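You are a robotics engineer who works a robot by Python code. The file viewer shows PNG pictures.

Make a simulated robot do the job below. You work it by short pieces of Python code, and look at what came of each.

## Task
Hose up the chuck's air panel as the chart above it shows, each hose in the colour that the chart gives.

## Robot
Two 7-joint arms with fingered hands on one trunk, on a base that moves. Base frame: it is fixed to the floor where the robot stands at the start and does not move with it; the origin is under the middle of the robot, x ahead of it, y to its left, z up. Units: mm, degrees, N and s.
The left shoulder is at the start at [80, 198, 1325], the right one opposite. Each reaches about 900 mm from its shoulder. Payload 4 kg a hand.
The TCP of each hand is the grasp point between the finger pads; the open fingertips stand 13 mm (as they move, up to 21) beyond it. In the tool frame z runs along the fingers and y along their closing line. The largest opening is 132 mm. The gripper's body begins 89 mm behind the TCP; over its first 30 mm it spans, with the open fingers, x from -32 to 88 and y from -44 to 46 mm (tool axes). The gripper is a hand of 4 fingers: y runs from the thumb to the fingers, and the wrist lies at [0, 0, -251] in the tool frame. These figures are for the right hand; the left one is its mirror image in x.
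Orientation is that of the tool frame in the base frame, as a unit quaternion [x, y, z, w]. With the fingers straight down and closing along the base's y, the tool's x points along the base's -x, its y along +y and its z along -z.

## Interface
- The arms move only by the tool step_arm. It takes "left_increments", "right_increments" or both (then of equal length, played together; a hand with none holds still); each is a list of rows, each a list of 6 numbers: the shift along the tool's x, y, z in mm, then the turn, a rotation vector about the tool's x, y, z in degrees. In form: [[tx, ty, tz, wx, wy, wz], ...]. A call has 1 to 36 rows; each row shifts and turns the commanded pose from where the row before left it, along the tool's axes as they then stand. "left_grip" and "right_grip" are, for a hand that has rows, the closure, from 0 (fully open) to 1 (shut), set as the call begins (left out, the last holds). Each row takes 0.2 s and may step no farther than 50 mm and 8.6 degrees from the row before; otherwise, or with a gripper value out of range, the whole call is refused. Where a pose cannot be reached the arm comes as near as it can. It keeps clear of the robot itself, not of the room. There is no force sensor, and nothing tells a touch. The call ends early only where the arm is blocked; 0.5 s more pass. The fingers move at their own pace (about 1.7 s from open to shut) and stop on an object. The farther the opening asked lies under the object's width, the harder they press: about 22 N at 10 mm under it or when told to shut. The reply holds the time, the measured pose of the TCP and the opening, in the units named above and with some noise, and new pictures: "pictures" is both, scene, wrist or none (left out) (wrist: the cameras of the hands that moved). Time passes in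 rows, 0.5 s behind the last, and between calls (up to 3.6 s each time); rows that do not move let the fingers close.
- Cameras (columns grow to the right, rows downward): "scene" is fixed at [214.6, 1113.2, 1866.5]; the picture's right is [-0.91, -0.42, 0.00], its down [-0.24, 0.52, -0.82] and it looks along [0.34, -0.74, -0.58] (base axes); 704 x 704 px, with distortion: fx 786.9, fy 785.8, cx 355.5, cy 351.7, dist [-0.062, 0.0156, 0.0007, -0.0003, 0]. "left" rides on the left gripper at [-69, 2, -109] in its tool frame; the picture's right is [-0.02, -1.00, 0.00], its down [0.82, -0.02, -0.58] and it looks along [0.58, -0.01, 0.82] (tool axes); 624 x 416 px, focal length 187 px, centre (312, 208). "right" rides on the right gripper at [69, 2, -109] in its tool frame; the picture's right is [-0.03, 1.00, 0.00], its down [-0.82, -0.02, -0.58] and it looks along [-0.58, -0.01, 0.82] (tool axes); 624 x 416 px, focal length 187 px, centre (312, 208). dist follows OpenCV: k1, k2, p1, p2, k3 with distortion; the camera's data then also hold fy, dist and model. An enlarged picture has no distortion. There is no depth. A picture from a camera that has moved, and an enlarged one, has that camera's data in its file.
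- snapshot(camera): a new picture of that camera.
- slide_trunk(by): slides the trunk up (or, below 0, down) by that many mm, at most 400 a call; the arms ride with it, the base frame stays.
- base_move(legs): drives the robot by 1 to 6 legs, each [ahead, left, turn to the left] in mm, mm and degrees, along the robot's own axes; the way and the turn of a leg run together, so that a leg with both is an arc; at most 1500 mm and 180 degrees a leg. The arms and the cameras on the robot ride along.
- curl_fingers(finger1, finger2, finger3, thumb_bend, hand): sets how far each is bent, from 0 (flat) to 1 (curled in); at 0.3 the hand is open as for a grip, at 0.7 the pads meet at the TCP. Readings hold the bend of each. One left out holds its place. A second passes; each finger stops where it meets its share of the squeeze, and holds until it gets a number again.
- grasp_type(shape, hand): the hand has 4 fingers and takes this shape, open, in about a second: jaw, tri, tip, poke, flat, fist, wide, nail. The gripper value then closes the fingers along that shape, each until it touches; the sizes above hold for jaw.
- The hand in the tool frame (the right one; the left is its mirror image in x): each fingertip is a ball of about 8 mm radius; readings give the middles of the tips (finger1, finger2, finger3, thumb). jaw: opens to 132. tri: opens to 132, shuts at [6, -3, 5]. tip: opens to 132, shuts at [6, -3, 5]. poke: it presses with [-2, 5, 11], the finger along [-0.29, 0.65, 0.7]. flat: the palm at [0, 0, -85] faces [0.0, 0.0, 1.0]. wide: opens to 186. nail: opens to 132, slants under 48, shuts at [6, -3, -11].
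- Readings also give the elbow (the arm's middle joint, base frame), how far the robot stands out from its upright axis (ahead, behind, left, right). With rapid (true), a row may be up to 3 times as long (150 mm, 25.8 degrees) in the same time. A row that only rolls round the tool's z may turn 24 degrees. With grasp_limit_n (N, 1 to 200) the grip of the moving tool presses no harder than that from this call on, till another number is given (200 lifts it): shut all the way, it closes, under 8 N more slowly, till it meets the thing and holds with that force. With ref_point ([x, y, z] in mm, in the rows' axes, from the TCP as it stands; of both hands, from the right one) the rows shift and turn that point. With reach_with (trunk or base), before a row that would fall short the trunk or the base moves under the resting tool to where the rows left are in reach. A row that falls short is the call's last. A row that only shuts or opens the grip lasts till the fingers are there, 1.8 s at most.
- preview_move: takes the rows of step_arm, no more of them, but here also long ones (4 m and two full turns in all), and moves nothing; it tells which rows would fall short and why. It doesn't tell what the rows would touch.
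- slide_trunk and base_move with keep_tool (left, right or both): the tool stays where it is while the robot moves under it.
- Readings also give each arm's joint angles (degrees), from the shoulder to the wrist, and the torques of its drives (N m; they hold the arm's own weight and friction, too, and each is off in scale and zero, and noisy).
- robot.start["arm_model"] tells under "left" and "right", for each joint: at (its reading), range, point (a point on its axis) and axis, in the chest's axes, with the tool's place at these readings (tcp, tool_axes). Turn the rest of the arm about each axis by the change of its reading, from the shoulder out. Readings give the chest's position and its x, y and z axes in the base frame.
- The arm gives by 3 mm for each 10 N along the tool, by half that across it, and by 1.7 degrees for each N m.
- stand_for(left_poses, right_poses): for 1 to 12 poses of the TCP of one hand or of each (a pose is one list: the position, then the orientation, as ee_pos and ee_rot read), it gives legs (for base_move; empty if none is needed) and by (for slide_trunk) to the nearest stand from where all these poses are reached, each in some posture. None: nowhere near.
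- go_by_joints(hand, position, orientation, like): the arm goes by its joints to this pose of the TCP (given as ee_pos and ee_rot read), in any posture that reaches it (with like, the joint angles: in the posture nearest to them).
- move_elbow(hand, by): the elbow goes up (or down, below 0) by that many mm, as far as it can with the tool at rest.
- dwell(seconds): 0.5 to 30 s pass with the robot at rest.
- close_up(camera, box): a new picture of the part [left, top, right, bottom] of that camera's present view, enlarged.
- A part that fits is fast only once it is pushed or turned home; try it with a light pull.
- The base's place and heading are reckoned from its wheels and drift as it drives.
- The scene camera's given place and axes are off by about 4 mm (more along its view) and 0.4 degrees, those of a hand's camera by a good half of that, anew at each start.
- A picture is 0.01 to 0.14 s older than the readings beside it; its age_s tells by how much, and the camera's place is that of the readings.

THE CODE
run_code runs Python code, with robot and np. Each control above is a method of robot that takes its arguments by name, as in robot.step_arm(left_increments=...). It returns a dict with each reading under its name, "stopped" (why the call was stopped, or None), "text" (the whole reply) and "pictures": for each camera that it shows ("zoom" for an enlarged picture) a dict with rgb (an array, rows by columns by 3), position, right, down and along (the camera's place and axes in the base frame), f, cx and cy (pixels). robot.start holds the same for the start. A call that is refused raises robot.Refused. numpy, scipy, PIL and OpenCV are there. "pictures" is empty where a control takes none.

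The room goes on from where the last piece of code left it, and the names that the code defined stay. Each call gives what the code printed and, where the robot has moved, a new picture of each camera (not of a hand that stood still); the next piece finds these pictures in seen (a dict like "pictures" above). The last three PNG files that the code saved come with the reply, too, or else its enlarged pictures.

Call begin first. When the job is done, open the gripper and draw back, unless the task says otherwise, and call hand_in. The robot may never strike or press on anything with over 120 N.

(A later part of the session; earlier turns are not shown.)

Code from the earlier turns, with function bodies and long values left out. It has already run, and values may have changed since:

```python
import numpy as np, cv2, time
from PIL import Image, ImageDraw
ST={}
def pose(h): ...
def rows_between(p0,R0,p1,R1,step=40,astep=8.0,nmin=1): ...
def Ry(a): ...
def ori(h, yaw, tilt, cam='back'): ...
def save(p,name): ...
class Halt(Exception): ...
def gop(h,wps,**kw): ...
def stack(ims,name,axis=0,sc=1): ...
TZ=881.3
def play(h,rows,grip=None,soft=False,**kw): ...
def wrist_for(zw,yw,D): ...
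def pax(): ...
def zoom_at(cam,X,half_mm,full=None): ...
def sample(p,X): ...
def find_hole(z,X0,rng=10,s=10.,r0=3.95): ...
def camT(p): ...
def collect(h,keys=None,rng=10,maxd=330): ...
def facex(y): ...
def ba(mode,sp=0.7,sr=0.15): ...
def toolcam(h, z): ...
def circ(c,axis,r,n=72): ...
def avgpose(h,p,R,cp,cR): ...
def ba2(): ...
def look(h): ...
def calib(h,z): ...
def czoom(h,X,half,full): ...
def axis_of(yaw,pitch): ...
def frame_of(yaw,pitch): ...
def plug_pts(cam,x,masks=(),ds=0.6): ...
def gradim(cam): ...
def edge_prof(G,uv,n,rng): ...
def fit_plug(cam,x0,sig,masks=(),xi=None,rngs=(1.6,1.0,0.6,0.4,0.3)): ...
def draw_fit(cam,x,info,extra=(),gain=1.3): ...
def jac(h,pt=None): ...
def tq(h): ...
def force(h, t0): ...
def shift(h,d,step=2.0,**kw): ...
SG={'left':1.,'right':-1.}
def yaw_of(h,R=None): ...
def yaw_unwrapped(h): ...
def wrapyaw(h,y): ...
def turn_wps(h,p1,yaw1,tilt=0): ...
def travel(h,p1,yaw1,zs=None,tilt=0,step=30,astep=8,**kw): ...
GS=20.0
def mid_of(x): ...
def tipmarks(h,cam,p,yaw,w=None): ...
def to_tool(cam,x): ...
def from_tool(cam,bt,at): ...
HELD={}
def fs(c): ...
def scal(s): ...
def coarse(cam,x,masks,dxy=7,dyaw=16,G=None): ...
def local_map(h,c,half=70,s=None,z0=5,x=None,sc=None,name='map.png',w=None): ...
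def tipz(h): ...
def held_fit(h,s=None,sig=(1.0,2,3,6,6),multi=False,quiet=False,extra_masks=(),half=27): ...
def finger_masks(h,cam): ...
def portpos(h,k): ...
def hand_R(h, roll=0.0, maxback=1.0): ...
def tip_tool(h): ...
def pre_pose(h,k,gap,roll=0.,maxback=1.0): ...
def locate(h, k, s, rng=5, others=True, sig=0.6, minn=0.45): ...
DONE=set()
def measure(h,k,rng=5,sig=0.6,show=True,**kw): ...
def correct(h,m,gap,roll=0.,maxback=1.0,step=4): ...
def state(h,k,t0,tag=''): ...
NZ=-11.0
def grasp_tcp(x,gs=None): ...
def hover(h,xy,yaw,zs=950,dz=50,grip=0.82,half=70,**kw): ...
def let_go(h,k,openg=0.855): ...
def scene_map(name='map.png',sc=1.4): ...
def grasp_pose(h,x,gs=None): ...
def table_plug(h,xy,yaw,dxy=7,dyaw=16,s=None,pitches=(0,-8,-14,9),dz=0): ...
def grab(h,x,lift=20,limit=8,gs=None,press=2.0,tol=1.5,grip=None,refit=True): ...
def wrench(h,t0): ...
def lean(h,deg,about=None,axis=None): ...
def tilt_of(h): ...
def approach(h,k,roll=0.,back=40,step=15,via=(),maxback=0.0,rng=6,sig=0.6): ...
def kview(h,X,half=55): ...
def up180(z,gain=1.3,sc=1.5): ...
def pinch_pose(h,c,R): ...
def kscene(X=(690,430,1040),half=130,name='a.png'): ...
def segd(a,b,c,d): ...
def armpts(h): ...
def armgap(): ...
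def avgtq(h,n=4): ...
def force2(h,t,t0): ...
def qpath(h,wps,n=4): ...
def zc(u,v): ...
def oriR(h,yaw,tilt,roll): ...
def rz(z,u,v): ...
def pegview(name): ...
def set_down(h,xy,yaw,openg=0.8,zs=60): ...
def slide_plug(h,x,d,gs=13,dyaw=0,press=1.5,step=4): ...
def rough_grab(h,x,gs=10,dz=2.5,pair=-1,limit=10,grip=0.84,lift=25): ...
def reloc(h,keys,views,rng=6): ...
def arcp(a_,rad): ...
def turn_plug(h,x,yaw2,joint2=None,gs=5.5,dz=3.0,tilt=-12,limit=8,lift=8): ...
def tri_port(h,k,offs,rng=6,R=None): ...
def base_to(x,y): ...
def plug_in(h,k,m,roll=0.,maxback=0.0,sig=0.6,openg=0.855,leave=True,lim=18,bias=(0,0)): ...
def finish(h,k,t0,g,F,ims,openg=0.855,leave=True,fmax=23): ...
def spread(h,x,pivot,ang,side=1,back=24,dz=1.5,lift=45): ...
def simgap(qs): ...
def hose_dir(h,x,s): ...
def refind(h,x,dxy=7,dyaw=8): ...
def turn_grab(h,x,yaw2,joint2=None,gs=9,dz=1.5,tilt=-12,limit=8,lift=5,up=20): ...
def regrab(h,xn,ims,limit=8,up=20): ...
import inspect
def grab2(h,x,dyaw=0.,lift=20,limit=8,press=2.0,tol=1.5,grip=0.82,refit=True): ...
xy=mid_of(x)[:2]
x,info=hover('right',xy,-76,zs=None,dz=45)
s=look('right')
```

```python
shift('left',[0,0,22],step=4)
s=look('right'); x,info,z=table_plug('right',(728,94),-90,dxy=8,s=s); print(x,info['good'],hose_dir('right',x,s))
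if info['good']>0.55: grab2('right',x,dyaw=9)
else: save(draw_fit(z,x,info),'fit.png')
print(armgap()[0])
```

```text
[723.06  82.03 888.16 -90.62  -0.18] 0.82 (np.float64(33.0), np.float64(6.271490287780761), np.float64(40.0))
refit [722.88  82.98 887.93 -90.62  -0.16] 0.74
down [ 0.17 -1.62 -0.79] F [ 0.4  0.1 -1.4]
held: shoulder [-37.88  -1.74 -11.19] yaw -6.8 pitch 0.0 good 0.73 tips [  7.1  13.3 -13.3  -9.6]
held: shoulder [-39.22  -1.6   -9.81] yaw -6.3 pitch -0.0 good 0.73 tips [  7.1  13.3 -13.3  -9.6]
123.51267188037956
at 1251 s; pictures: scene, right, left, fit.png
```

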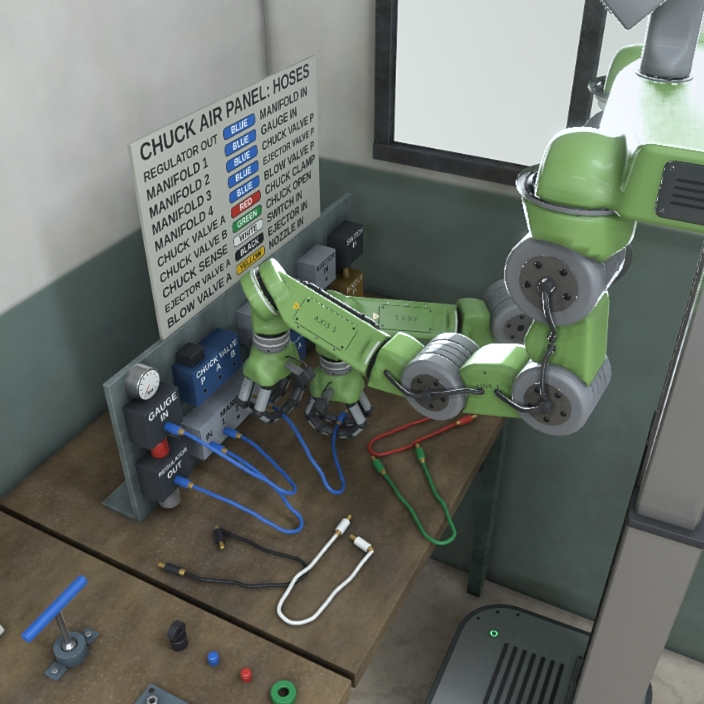

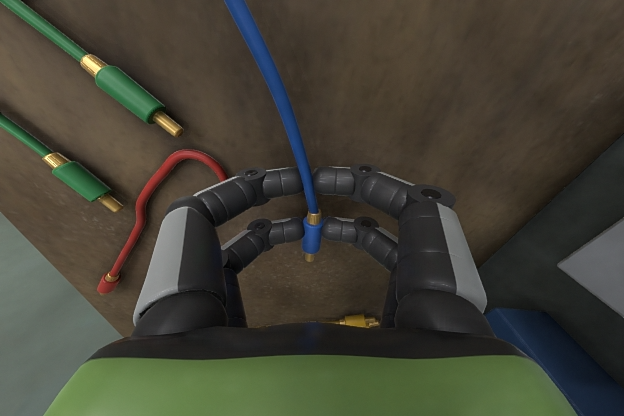

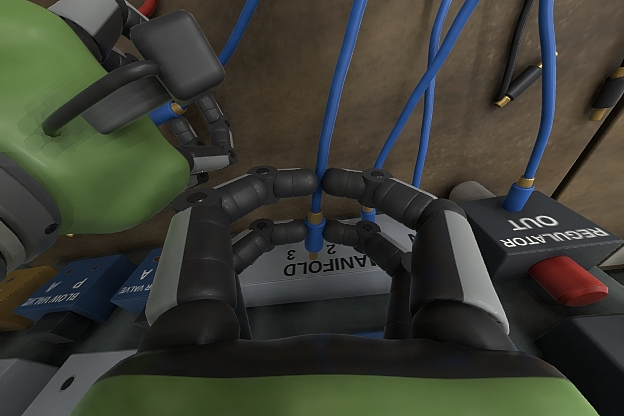

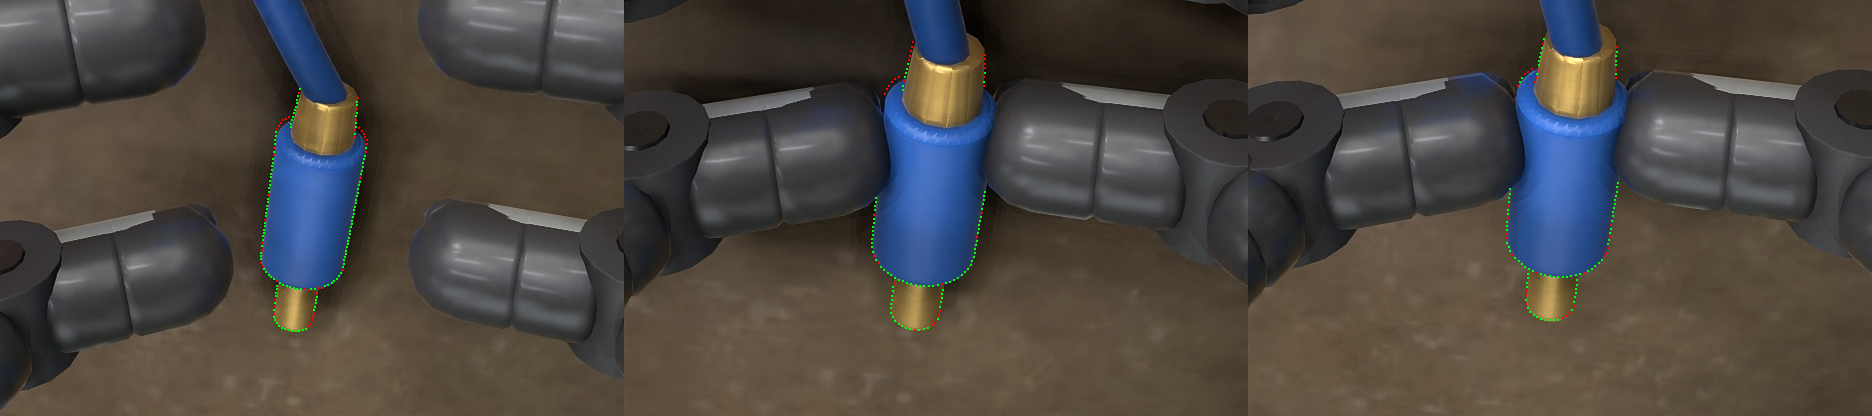

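```python
gop('left',[([785,240,1115],oriR('left',-10,2,0))],step=12,astep=4,verbose=False)
gop('right',[([735,110,965],ori('right',-45,0))],step=10,astep=5,verbose=False)
gop('left',[([770,375,1125],oriR('left',0,2,0))],step=12,astep=4,verbose=False)
gop('right',[([765,185,965],oriR('right',0,0,8))],step=10,astep=5,verbose=False)
print(armgap()[0]); held_fit('left'); held_fit('right')
kscene(np.array([750,270,1000.]),130,'a.png')
```

```text
211.72849544610924
held: shoulder [36.25  1.19 -8.04] yaw -0.9 pitch -2.7 good 0.8 tips [  8.   12.4 -12.1  -9.6]
held: shoulder [-38.51  -0.96 -10.42] yaw -3.5 pitch 1.0 good 0.75 tips [  7.1  12.2 -13.3  -9.6]
at 1262 s; pictures: scene, right, left, a.png
```

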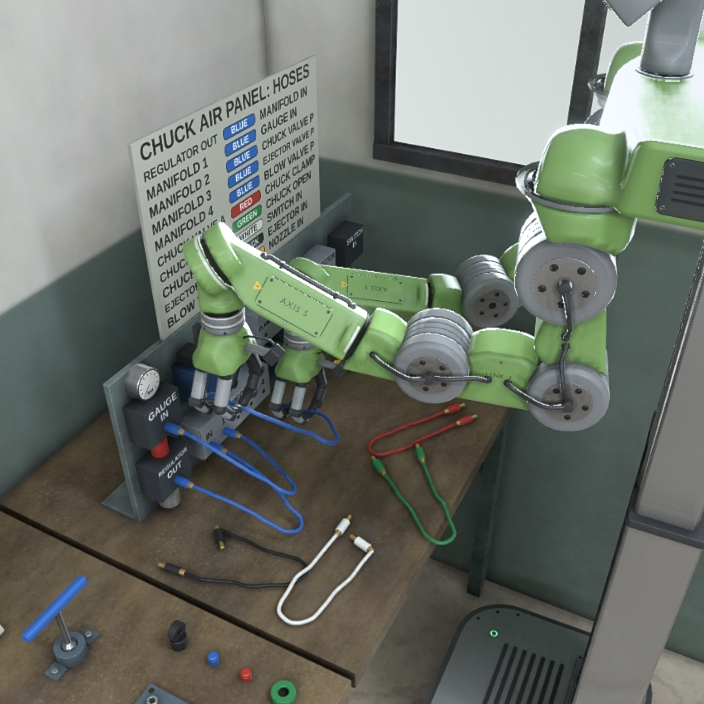

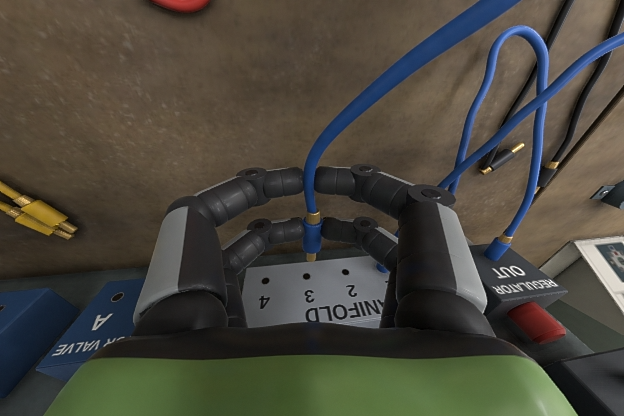

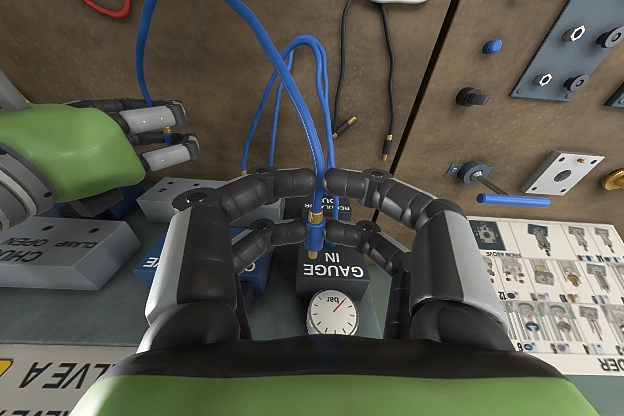

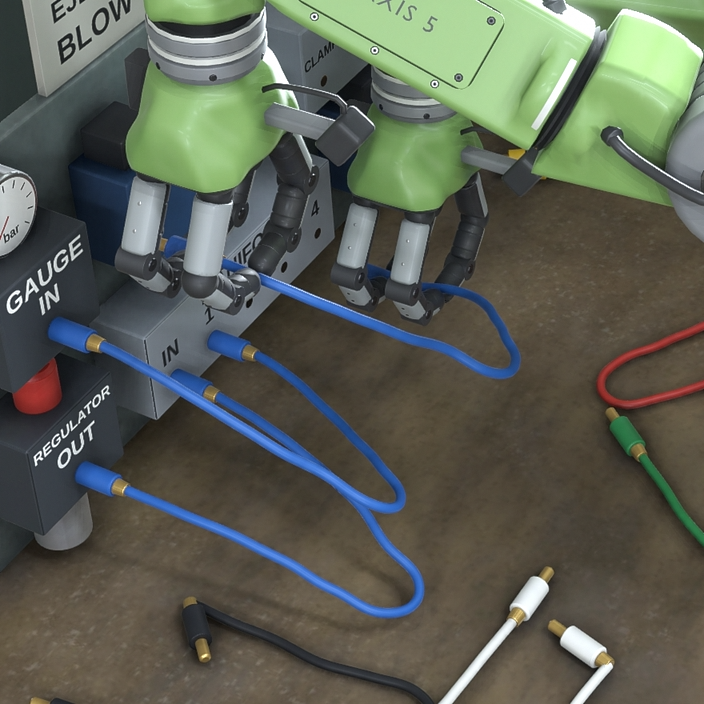

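```python
m=approach('right','M2',roll=14,back=25,step=8)
print(armgap()[0],ST['right_joint angles'])
kscene(np.array([800,240,1000.]),90,'a.png')
```

```text
held: shoulder [-38.36  -0.83 -10.43] yaw -3.2 pitch 0.8 good 0.71 tips [  7.1  12.2 -13.3  -9.6]
M2 gap 23.1 left 1.46 up 0.55 yaw -0.0 pitch 0.6 seen [('M2', np.float64(1.0), np.float64(3.94)), ('M3', np.float64(1.0), np.float64(3.95))] shift [1.5  0.21 0.72]
192.20544097063478 [-31.1, 26.2, 24.1, 44.9, 157.8, 106.3, 86.4]
at 1264 s; pictures: scene, right, fit.png, a.png
```

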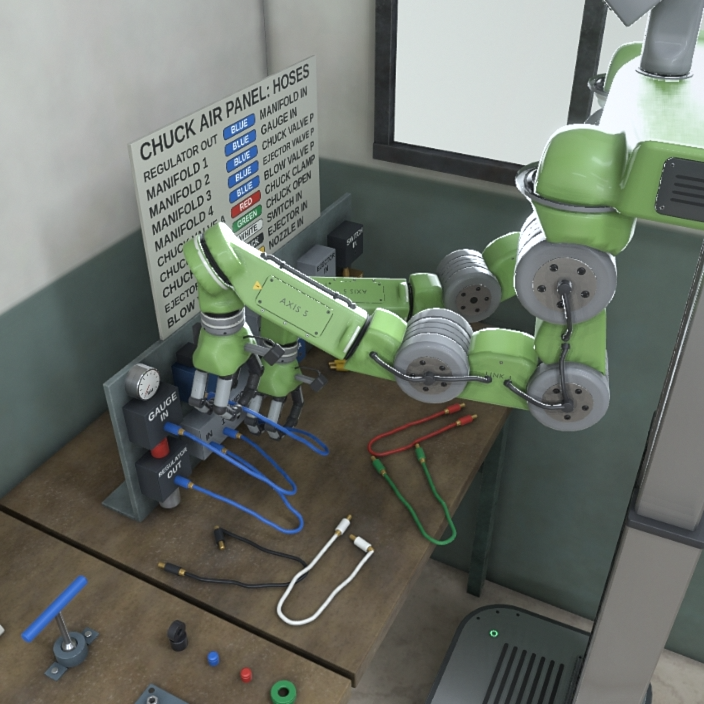

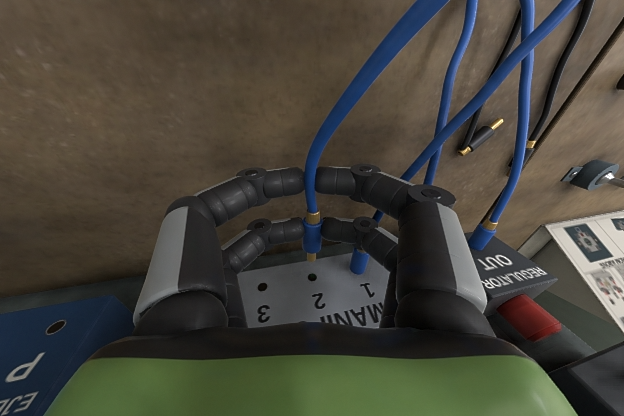

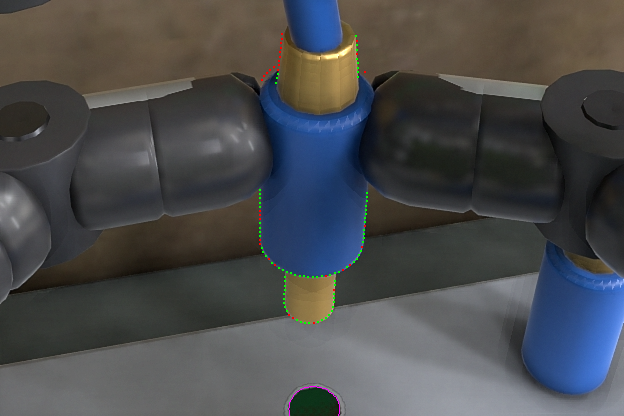

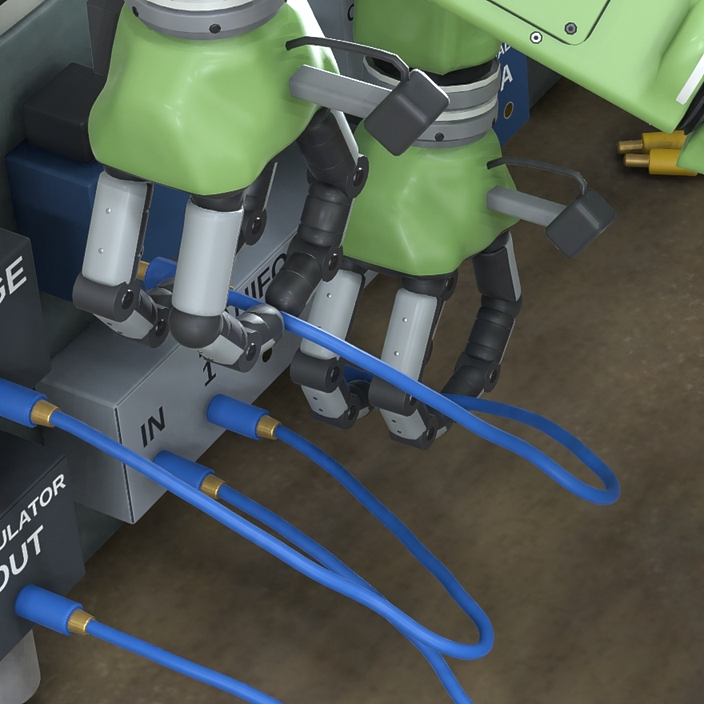

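```python
plug_in('right','M2',m,roll=14,openg=0.86)
print(DONE,ST['right_joint angles'])
```

```text
held: shoulder [-38.44  -0.83 -10.32] yaw -3.2 pitch 1.2 good 0.7 tips [  7.1  12.2 -13.3  -9.6]
M2 gap 8.3 left -0.74 up -0.91 yaw -0.1 pitch 1.0 seen [('M2', np.float64(0.94), np.float64(3.96)), ('M3', np.float64(1.0), np.float64(3.98))] shift [ 0.33 -0.05 -0.25]
entered to face 7.7 in hand [-38.4  -0.5 -10. ] pitch -0.9 F [ 3.5 -0.5  1.7] good 0.67
in to face 5.7 in hand [-37.8  -0.9  -9.9] pitch 1.7 F [ 3.2 -0.4  1.2] good 0.61
push to face 4.1 in hand [-37.8  -0.9 -10.2] pitch 0.6 F [ 6.2 -0.5  1.9] good 0.62
push to face 2.8 in hand [-37.4  -0.9 -10.3] pitch -0.1 F [ 9.5 -0.7  1.7] good 0.61
push to face 1.8 in hand [-37.   -1.1 -10.5] pitch -1.1 F [10.7 -0.3  2.1] good 0.61
push to face -0.7 in hand [-36.9  -1.  -10.7] pitch -1.4 F [10.  -1.   1.3] good 0.66
push to face -0.4 in hand [-36.4  -1.  -10.8] pitch -1.5 F [11.4 -1.4  1.8] good 0.64
ease to face -0.4 in hand [-36.5  -0.9 -10.7] pitch -2.0 F [ 5.2 -0.4  1.5] good 0.61
pull to face 0.6 in hand [-36.8  -0.9 -10.4] pitch -2.9 F [ 2.6 -1.7  0.6] good 0.66
pull to face 0.6 in hand [-37.2  -0.8 -10.2] pitch -2.9 F [-1.7 -1.   1.2] good 0.67
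pull to face -0.3 in hand [-37.5  -0.9 -10.1] pitch -2.6 F [-2.5 -1.   0.4] good 0.67
pull to face 0.4 in hand [-37.8  -0.7  -9.8] pitch -2.6 F [-3.8 -1.3  0.7] good 0.66
rest to face 1.0 in hand [-37.7  -0.8  -9.7] pitch -2.8 F [-1.9 -0.1  0.5] good 0.66
seated M2 [ 1.4  0.4 -0.7  1.7 -3.1] 0.55
{'MIN', 'M1', 'GAUGE', 'M2', 'REG'} [-31.5, 21.7, 29.5, 50.4, 153.8, 112.1, 84.3]
at 1282 s; pictures: scene, right, fit.png
```

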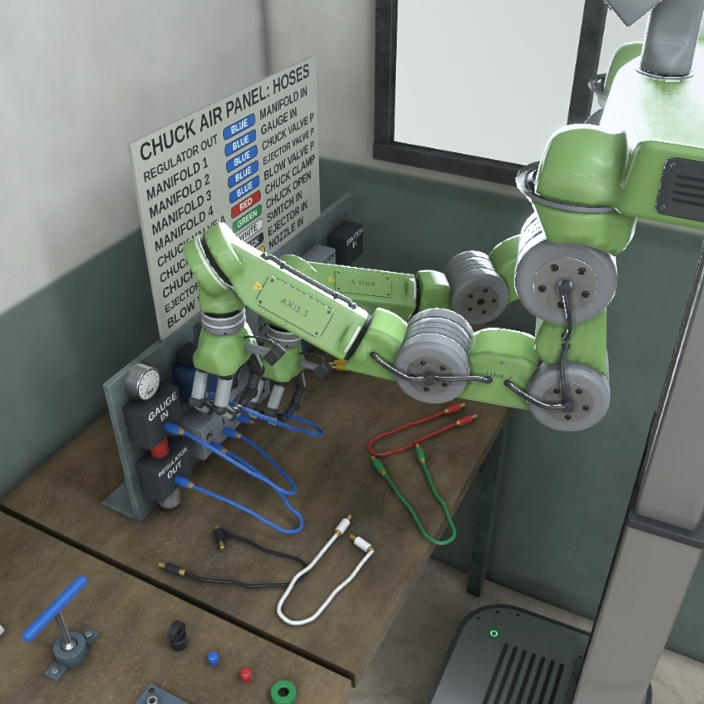

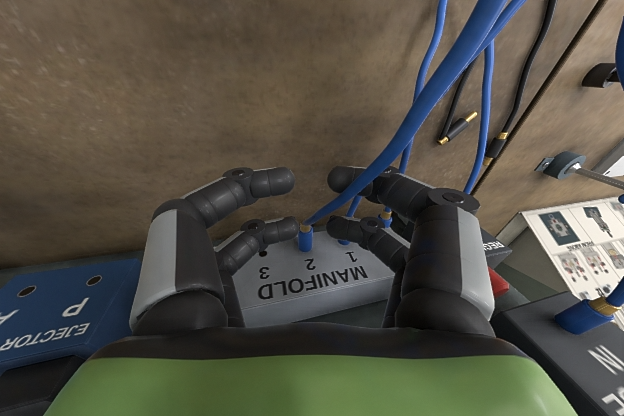

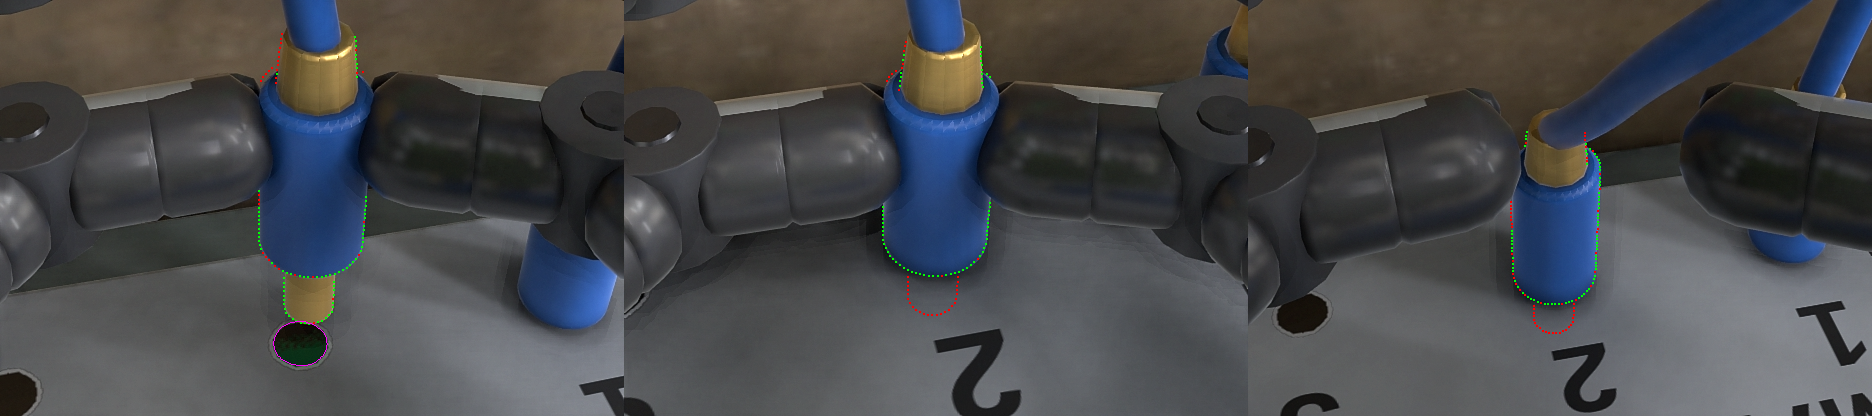

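```python
print(pose('right')[0]); kscene(np.array([790,240,1000.]),75,'a.png')
play('right',[[0]*6]*5,grip=0.55); shift('right',[5,6,25],step=5)
kscene(np.array([790,240,1000.]),75,'b.png'); print(ST['right_fingertips'])
```

```text
[795.9 220.6 976.6]
[[18.7, 37.7, -3.5], [-17.5, 37.4, -3.9], [-18.4, -38.6, -3.9], [18.7, -36.4, -3.0]]
at 1286 s; pictures: scene, right, a.png, b.png
```

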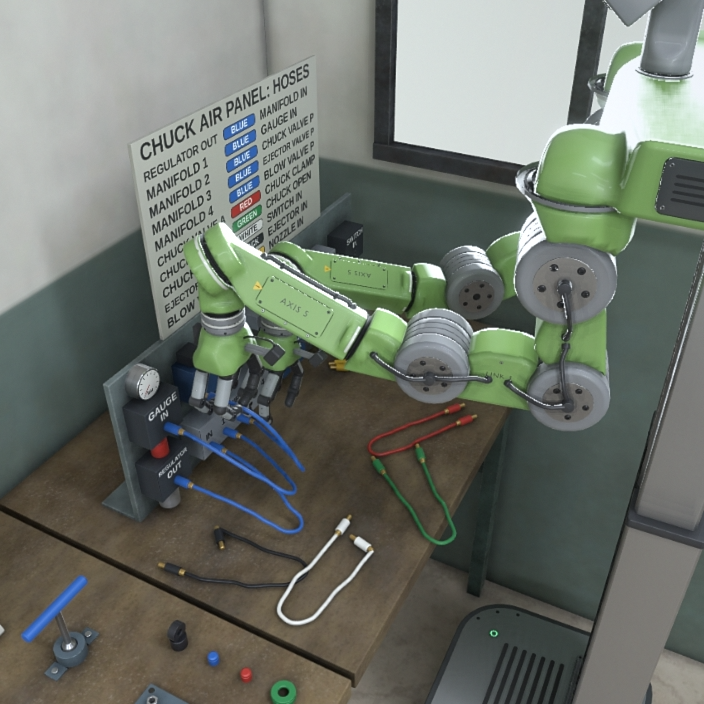

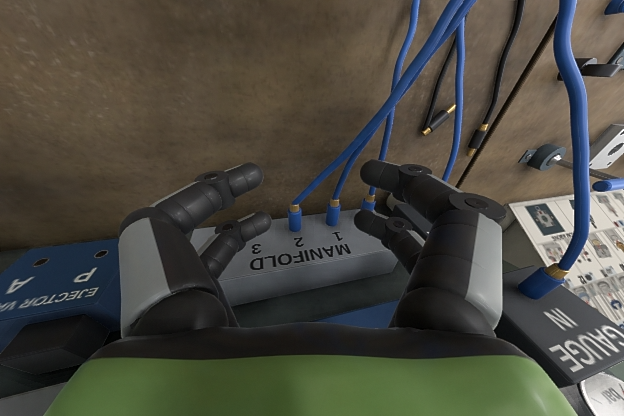

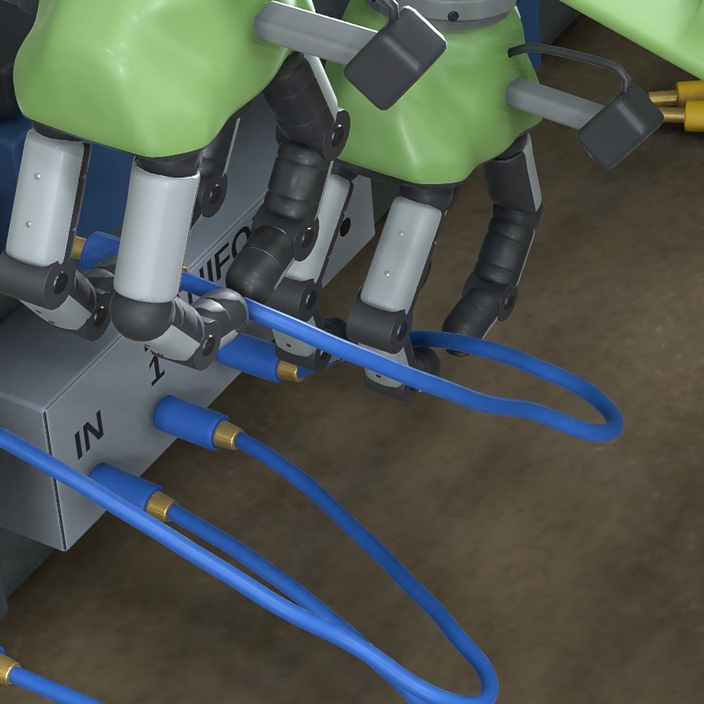

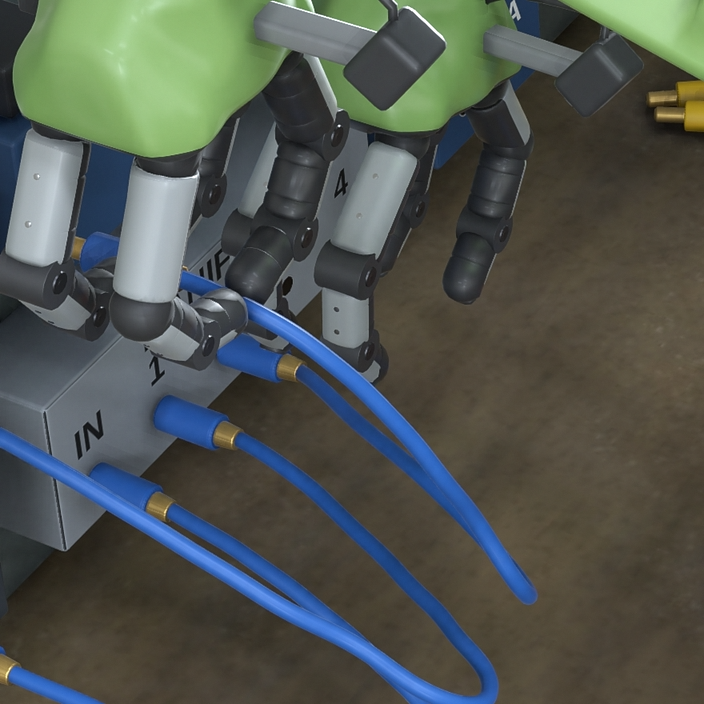

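```python
gop('right',[([785,120,1015],oriR('right',0,0,8)),([740,-20,1000],oriR('right',0,0,0))],step=15,astep=4,verbose=False,grip=0.8)
m=approach('left','CVP',roll=0,back=25,step=10,via=[([775,305,1110],oriR('left',0,2,0))])
print(armgap()[0],ST['left_joint angles'])
```

```text
held: shoulder [36.74  1.1  -7.33] yaw -0.4 pitch -3.2 good 0.71 tips [  8.   12.4 -12.1  -9.6]
CVP gap 23.8 left -0.28 up 2.30 yaw 0.8 pitch -0.7 seen [('CVP', np.float64(1.0), np.float64(4.01)), ('CVA', np.float64(1.0), np.float64(4.02))] shift [-0.73 -0.62 -1.04]
322.5127979033833 [2.7, -5.4, 73.4, 43.4, 54.1, -139.8, -39.5]
at 1294 s; pictures: scene, right, left, fit.png
```

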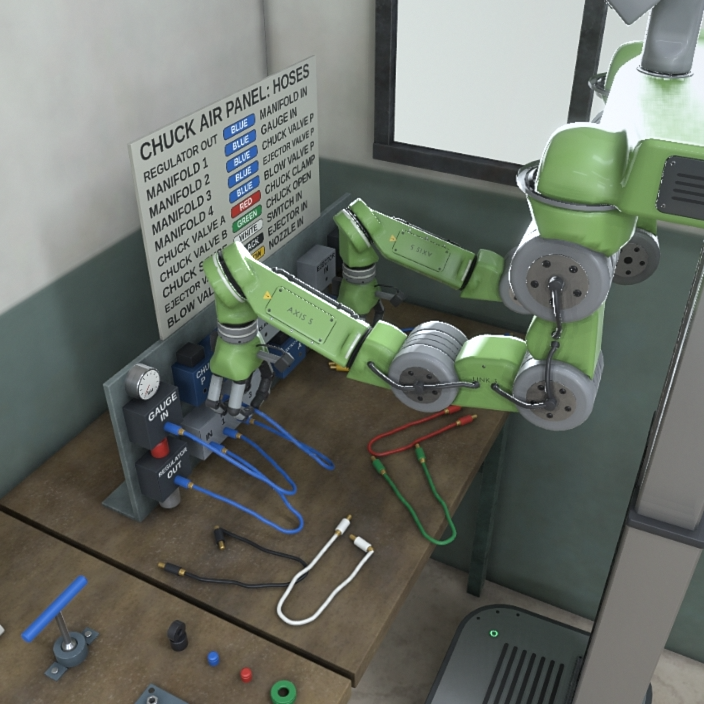

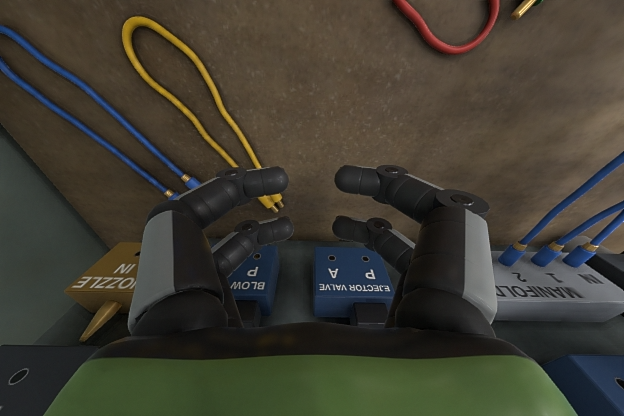

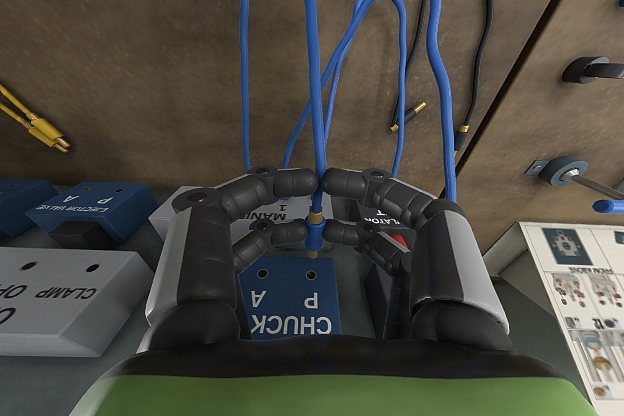

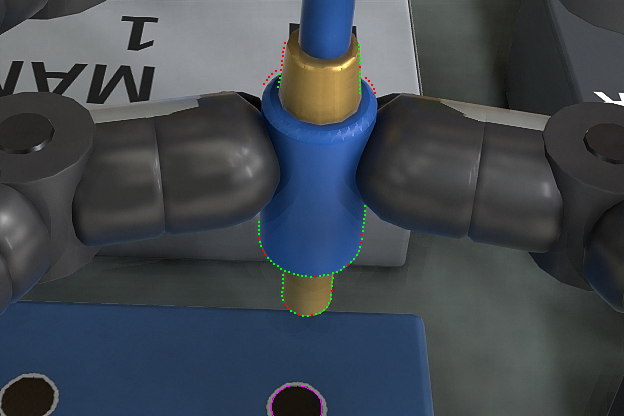

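```python
plug_in('left','CVP',m,roll=0,openg=0.86)
print(DONE)
```

```text
held: shoulder [36.83  1.09 -7.25] yaw -0.4 pitch -3.2 good 0.72 tips [  8.   12.4 -12.1  -9.6]
CVP gap 9.4 left -0.86 up -0.11 yaw -0.1 pitch 0.1 seen [('CVP', np.float64(1.0), np.float64(3.98)), ('CVA', np.float64(1.0), np.float64(3.97))] shift [ 0.63 -0.04  0.74]
entered to face 6.0 in hand [36.4  1.4 -7.3] pitch -0.5 F [2.8 0.1 0.8] good 0.61
in to face 3.6 in hand [36.4  1.3 -7.6] pitch -2.7 F [7.2 1.  1.4] good 0.59
push to face 3.0 in hand [36.1  1.4 -7.6] pitch -3.0 F [12.7  1.7  0.8] good 0.61
push to face 0.7 in hand [35.9  1.5 -7.7] pitch -3.1 F [8.2 0.7 2.7] good 0.6
push to face -0.0 in hand [35.8  1.6 -7.7] pitch -3.6 F [10.9  0.9  2.2] good 0.58
push to face -0.0 in hand [35.5  1.5 -7.8] pitch -3.5 F [14.8  1.6  2.9] good 0.58
ease to face 0.3 in hand [35.7  1.2 -7.8] pitch -4.3 F [-0.4  0.7  0.7] good 0.53
pull to face 0.4 in hand [35.8  1.2 -7.9] pitch -4.9 F [-3.9 -0.3  1. ] good 0.59
rest to face 0.2 in hand [35.8  1.3 -7.9] pitch -4.4 F [-1.3  1.5  1.3] good 0.6
seated CVP [ 0.4 -0.5  0.5 -0.3 -2.4] 0.66
{'MIN', 'M1', 'GAUGE', 'CVP', 'M2', 'REG'}
at 1308 s; pictures: scene, left, fit.png
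```

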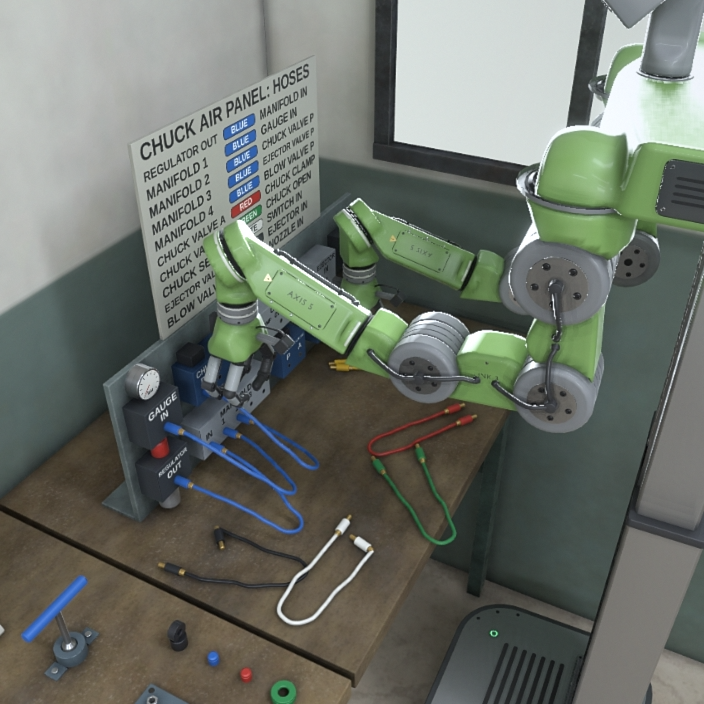

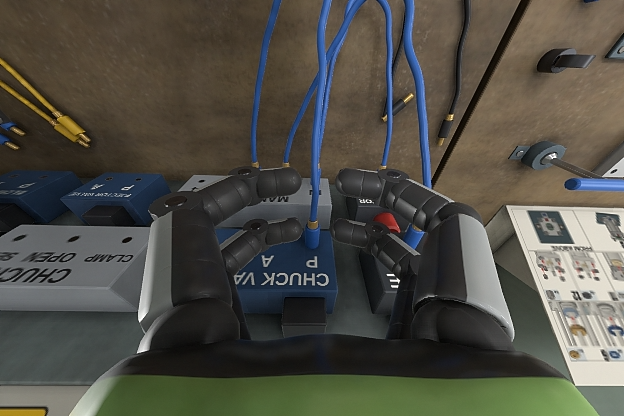

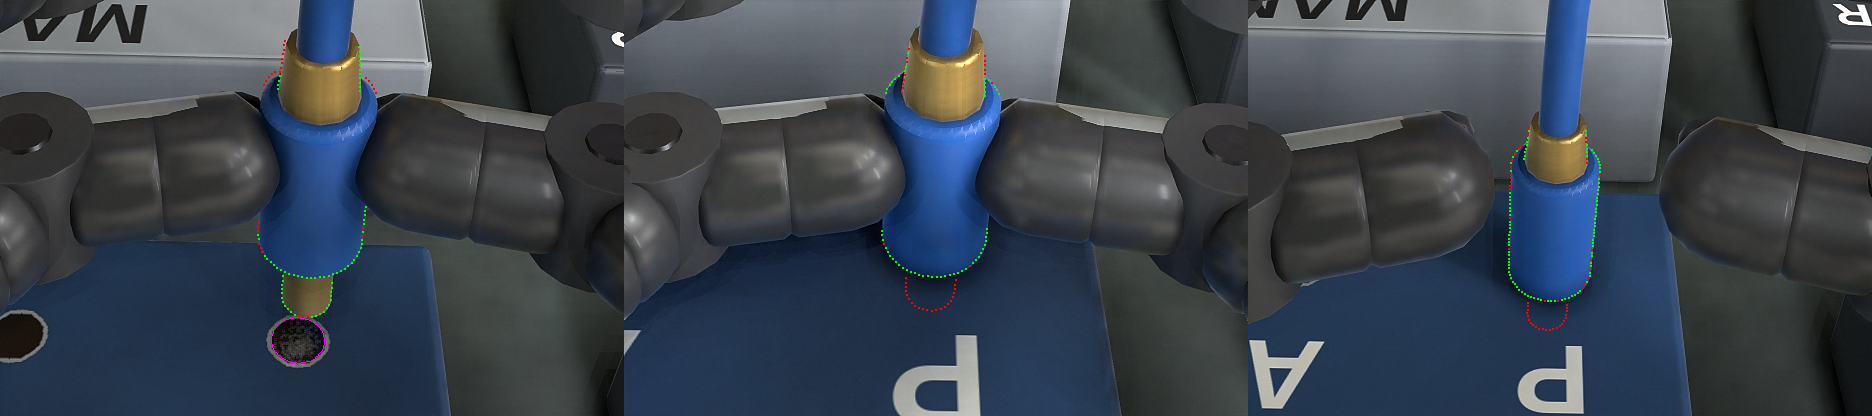

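```python
gop('left',[([790,298,1130],oriR('left',0,5,0)),([770,380,1150],oriR('left',0,10,0))],step=15,astep=4,verbose=False,grip=0.82)
w=[([690,-200,975],ori('right',-67,0))]
print(qpath('right',w,3))
gop('right',w,step=20,astep=6,verbose=False,grip=0.8)
s=look('right'); im=local_map('right',(700,-220),half=150,s=s,x=None,name='map.png',sc=2.6)
```

```text
[[ -4.76 -16.95  61.08  66.23 123.99 142.41  60.16   0.  ]
 [  4.23 -19.35  58.38  71.58 123.55 143.14  73.13   0.  ]
 [ 13.8  -19.19  54.71  74.97 123.73 143.08  86.15   0.  ]]
at 1314 s; pictures: scene, right, left, map.png
```

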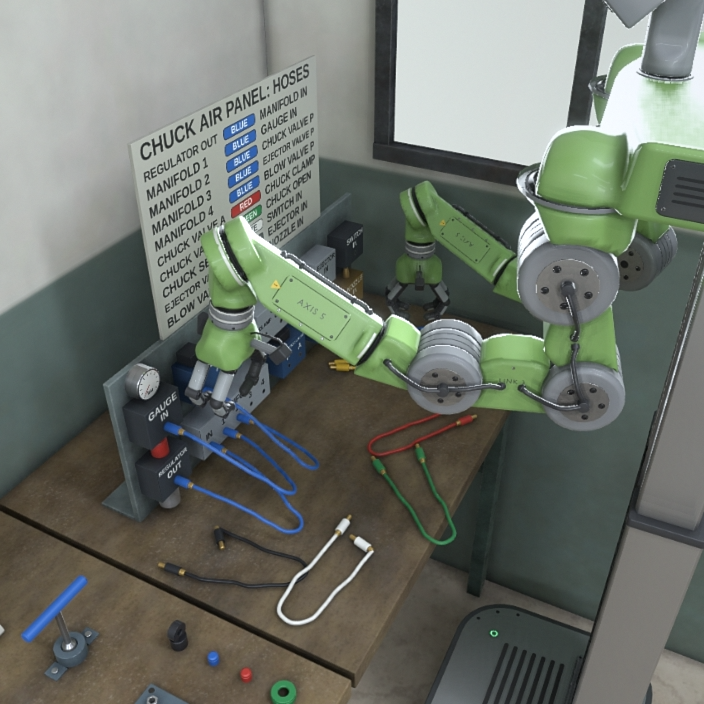

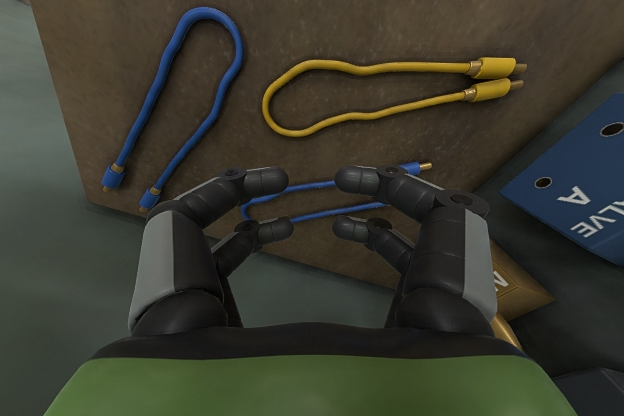

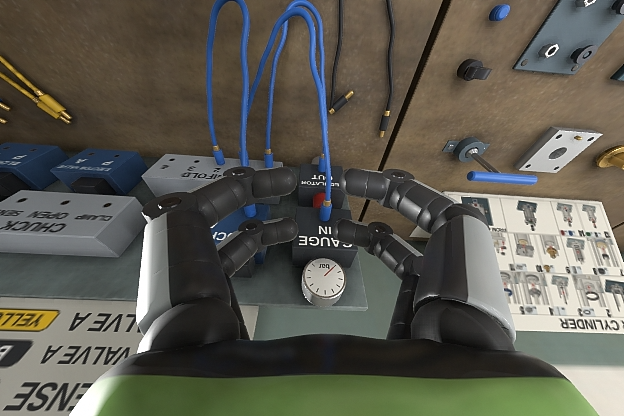

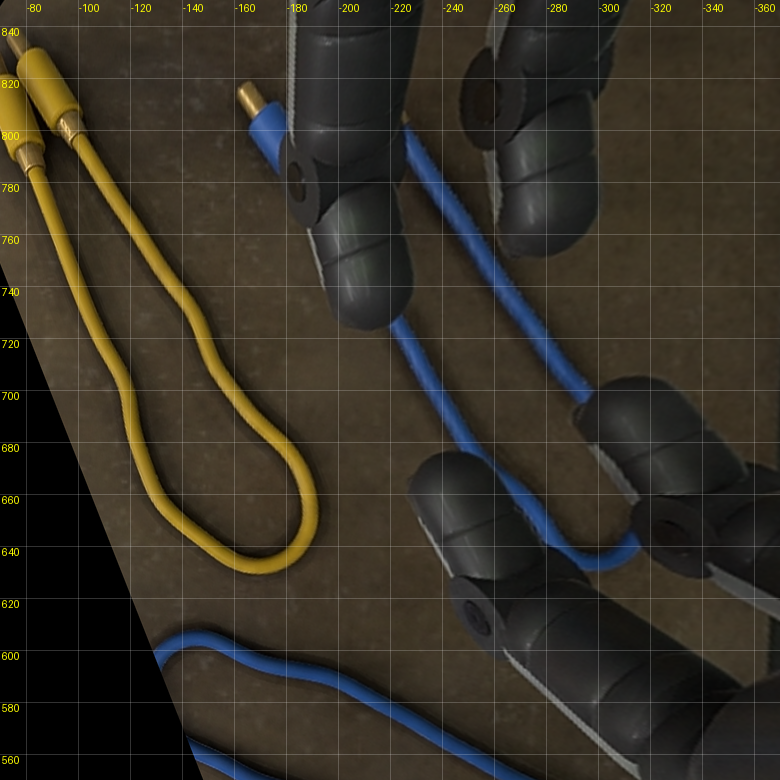

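```python
w=[([632,-275,935],ori('right',-58,0))]
print(qpath('right',w,3))
gop('right',w,step=15,astep=6,verbose=False,grip=0.8)
s=look('right'); im=local_map('right',(645,-295),half=70,s=s,x=None,name='map.png',sc=5)
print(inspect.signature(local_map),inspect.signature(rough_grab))
```

```text
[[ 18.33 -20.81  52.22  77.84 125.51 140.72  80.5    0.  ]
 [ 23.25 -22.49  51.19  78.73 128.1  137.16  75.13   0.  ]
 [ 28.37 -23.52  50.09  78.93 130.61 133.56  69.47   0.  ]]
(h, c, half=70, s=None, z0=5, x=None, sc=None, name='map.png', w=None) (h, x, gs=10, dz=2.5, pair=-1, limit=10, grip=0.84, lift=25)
at 1316 s; pictures: scene, right, map.png
```

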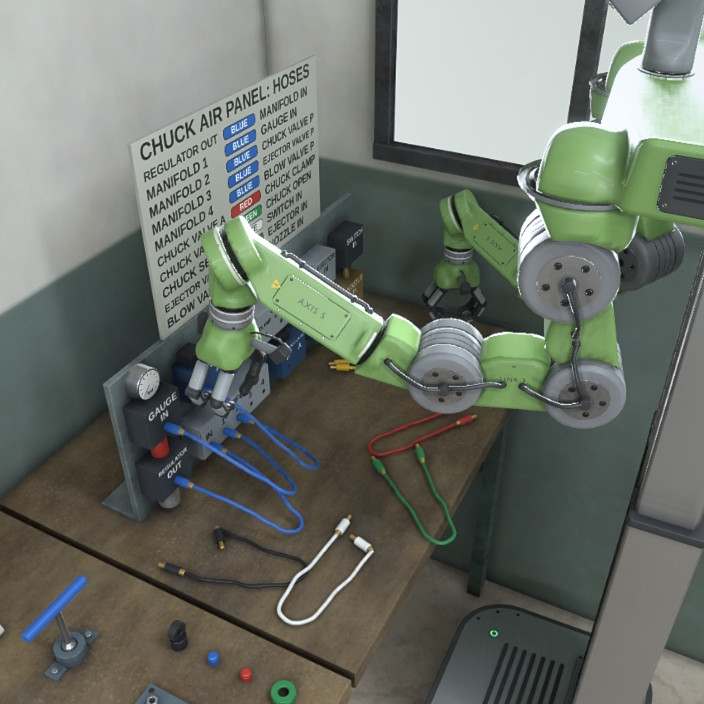

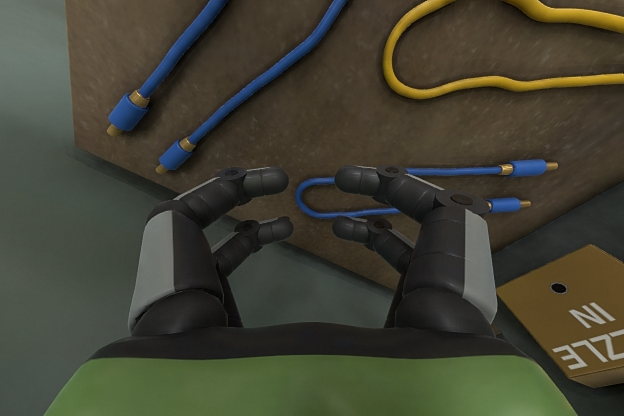

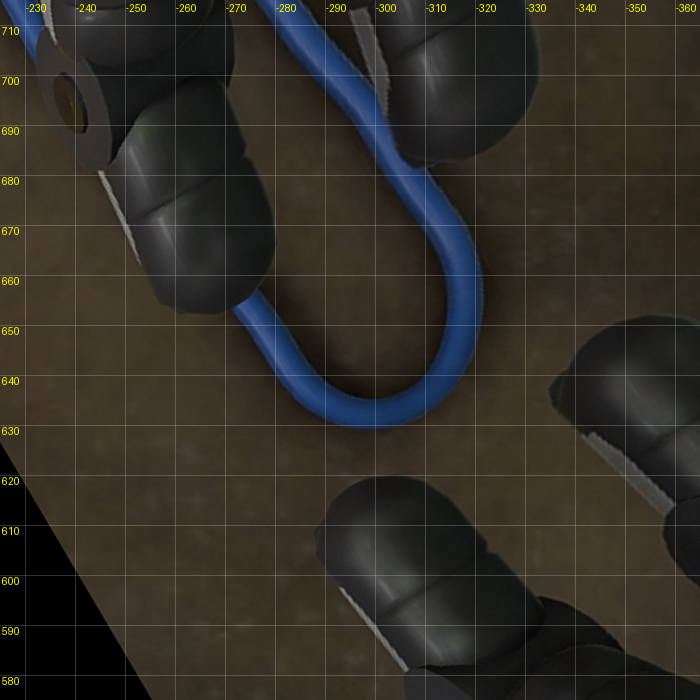

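```python
open('/workdir/runs/start0/lib20.py','w').write('''
def hose_grab(h,xy,yaw,pair=1,limit=8,grip=0.82,press=2.0,lift=25,tilt=0):
    R=ori(h,yaw,tilt); c=np.array([xy[0],xy[1],TZ+7.3]); p=c-R@np.array([SG[h]*18*pair,0,NZ])
    gop(h,[(p+[0,0,22],R)],step=10,astep=4,verbose=False,grip=grip); s=look(h); t0=tq(h)
    play(h,rows_between(s['p'],s['R'],p+[0,0,15],R,5,3)+rows_between(p+[0,0,15],R,p+[0,0,-press],R,3)); s=look(h); F=force(h,t0)
    for i in range(2):
        if F[2]>-2.0 and s['p'][2]>p[2]-0.3: shift(h,[0,0,-1.2]); s=look(h); F=force(h,t0)
    print('down',s['p']-p,'F',F.round(1)); i0=Image.fromarray(czoom(h,c,40,s)['rgb'])
    if s['p'][2]-p[2]>1.5: i0.save('fit.png'); raise Halt('tips not down')
    play(h,[[0]*6]*6,grip=1.0,grasp_limit_n=limit)
    shift(h,[0,0,lift],step=6); s=look(h); print(np.array(ST[h+'_fingertips'])[:,1])
    stack([i0,Image.fromarray(czoom(h,c+[0,0,lift],40,s)['rgb'])],'fit.png',1)
''')
exec(open('/workdir/runs/start0/lib20.py').read())
hose_grab('right',(635.5,-309.5),-55)
```

```text
down [-0.63 -1.67 -0.23] F [ 0.7 -0.4 -3.8]
[ 5.6  8.7 -8.7 -5.6]
at 1322 s; pictures: scene, right, fit.png
```

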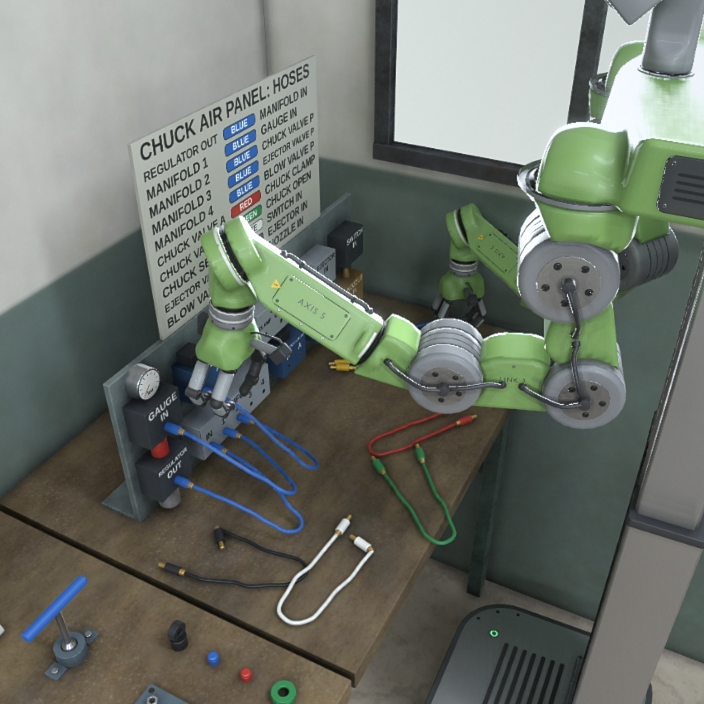

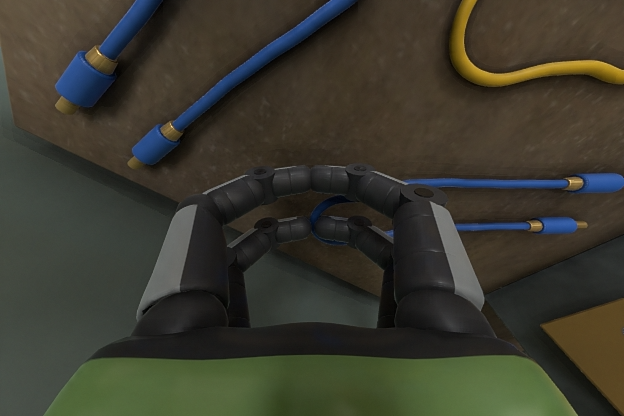

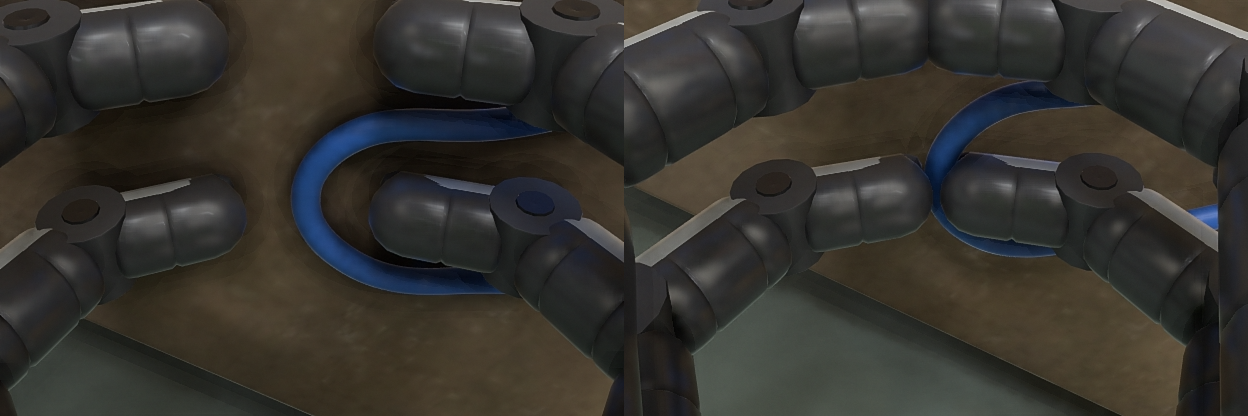

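```python
def bendpose(h,c,yaw,t=0,pair=1):
    R=Ry(-t)@ori(h,yaw,0); return (np.array(c,float)-R@np.array([SG[h]*18*pair,0,NZ]),R)
w=[bendpose('right',(665,-290,990),-58,3),bendpose('right',(725,-245,1065),-65,10),bendpose('right',(760,-205,1150),-75,20)]
print(qpath('right',w,2))
gop('right',w,step=10,astep=4,verbose=False)
print(np.array(ST['right_fingertips'])[:,1]); kscene(np.array([760,-180,1020.]),110,'a.png')
```

```text
[[ 29.44 -22.3   49.47  78.68 132.51 132.    68.27   0.  ]
 [ 27.31 -23.29  55.62  78.8  128.19 139.07  67.13   0.  ]
 [ 22.87 -21.69  58.49  79.79 126.31 143.43  72.44   0.  ]
 [ 18.42 -18.87  60.82  79.83 124.14 147.01  78.02   0.  ]
 [ 15.52 -17.86  63.36  82.65 122.64 150.35  84.02   0.  ]
 [ 12.17 -15.67  65.27  84.72 120.53 152.9   90.53   0.  ]]
[ 5.6  8.7 -8.7 -5.6]
at 1329 s; pictures: scene, right, a.png
```

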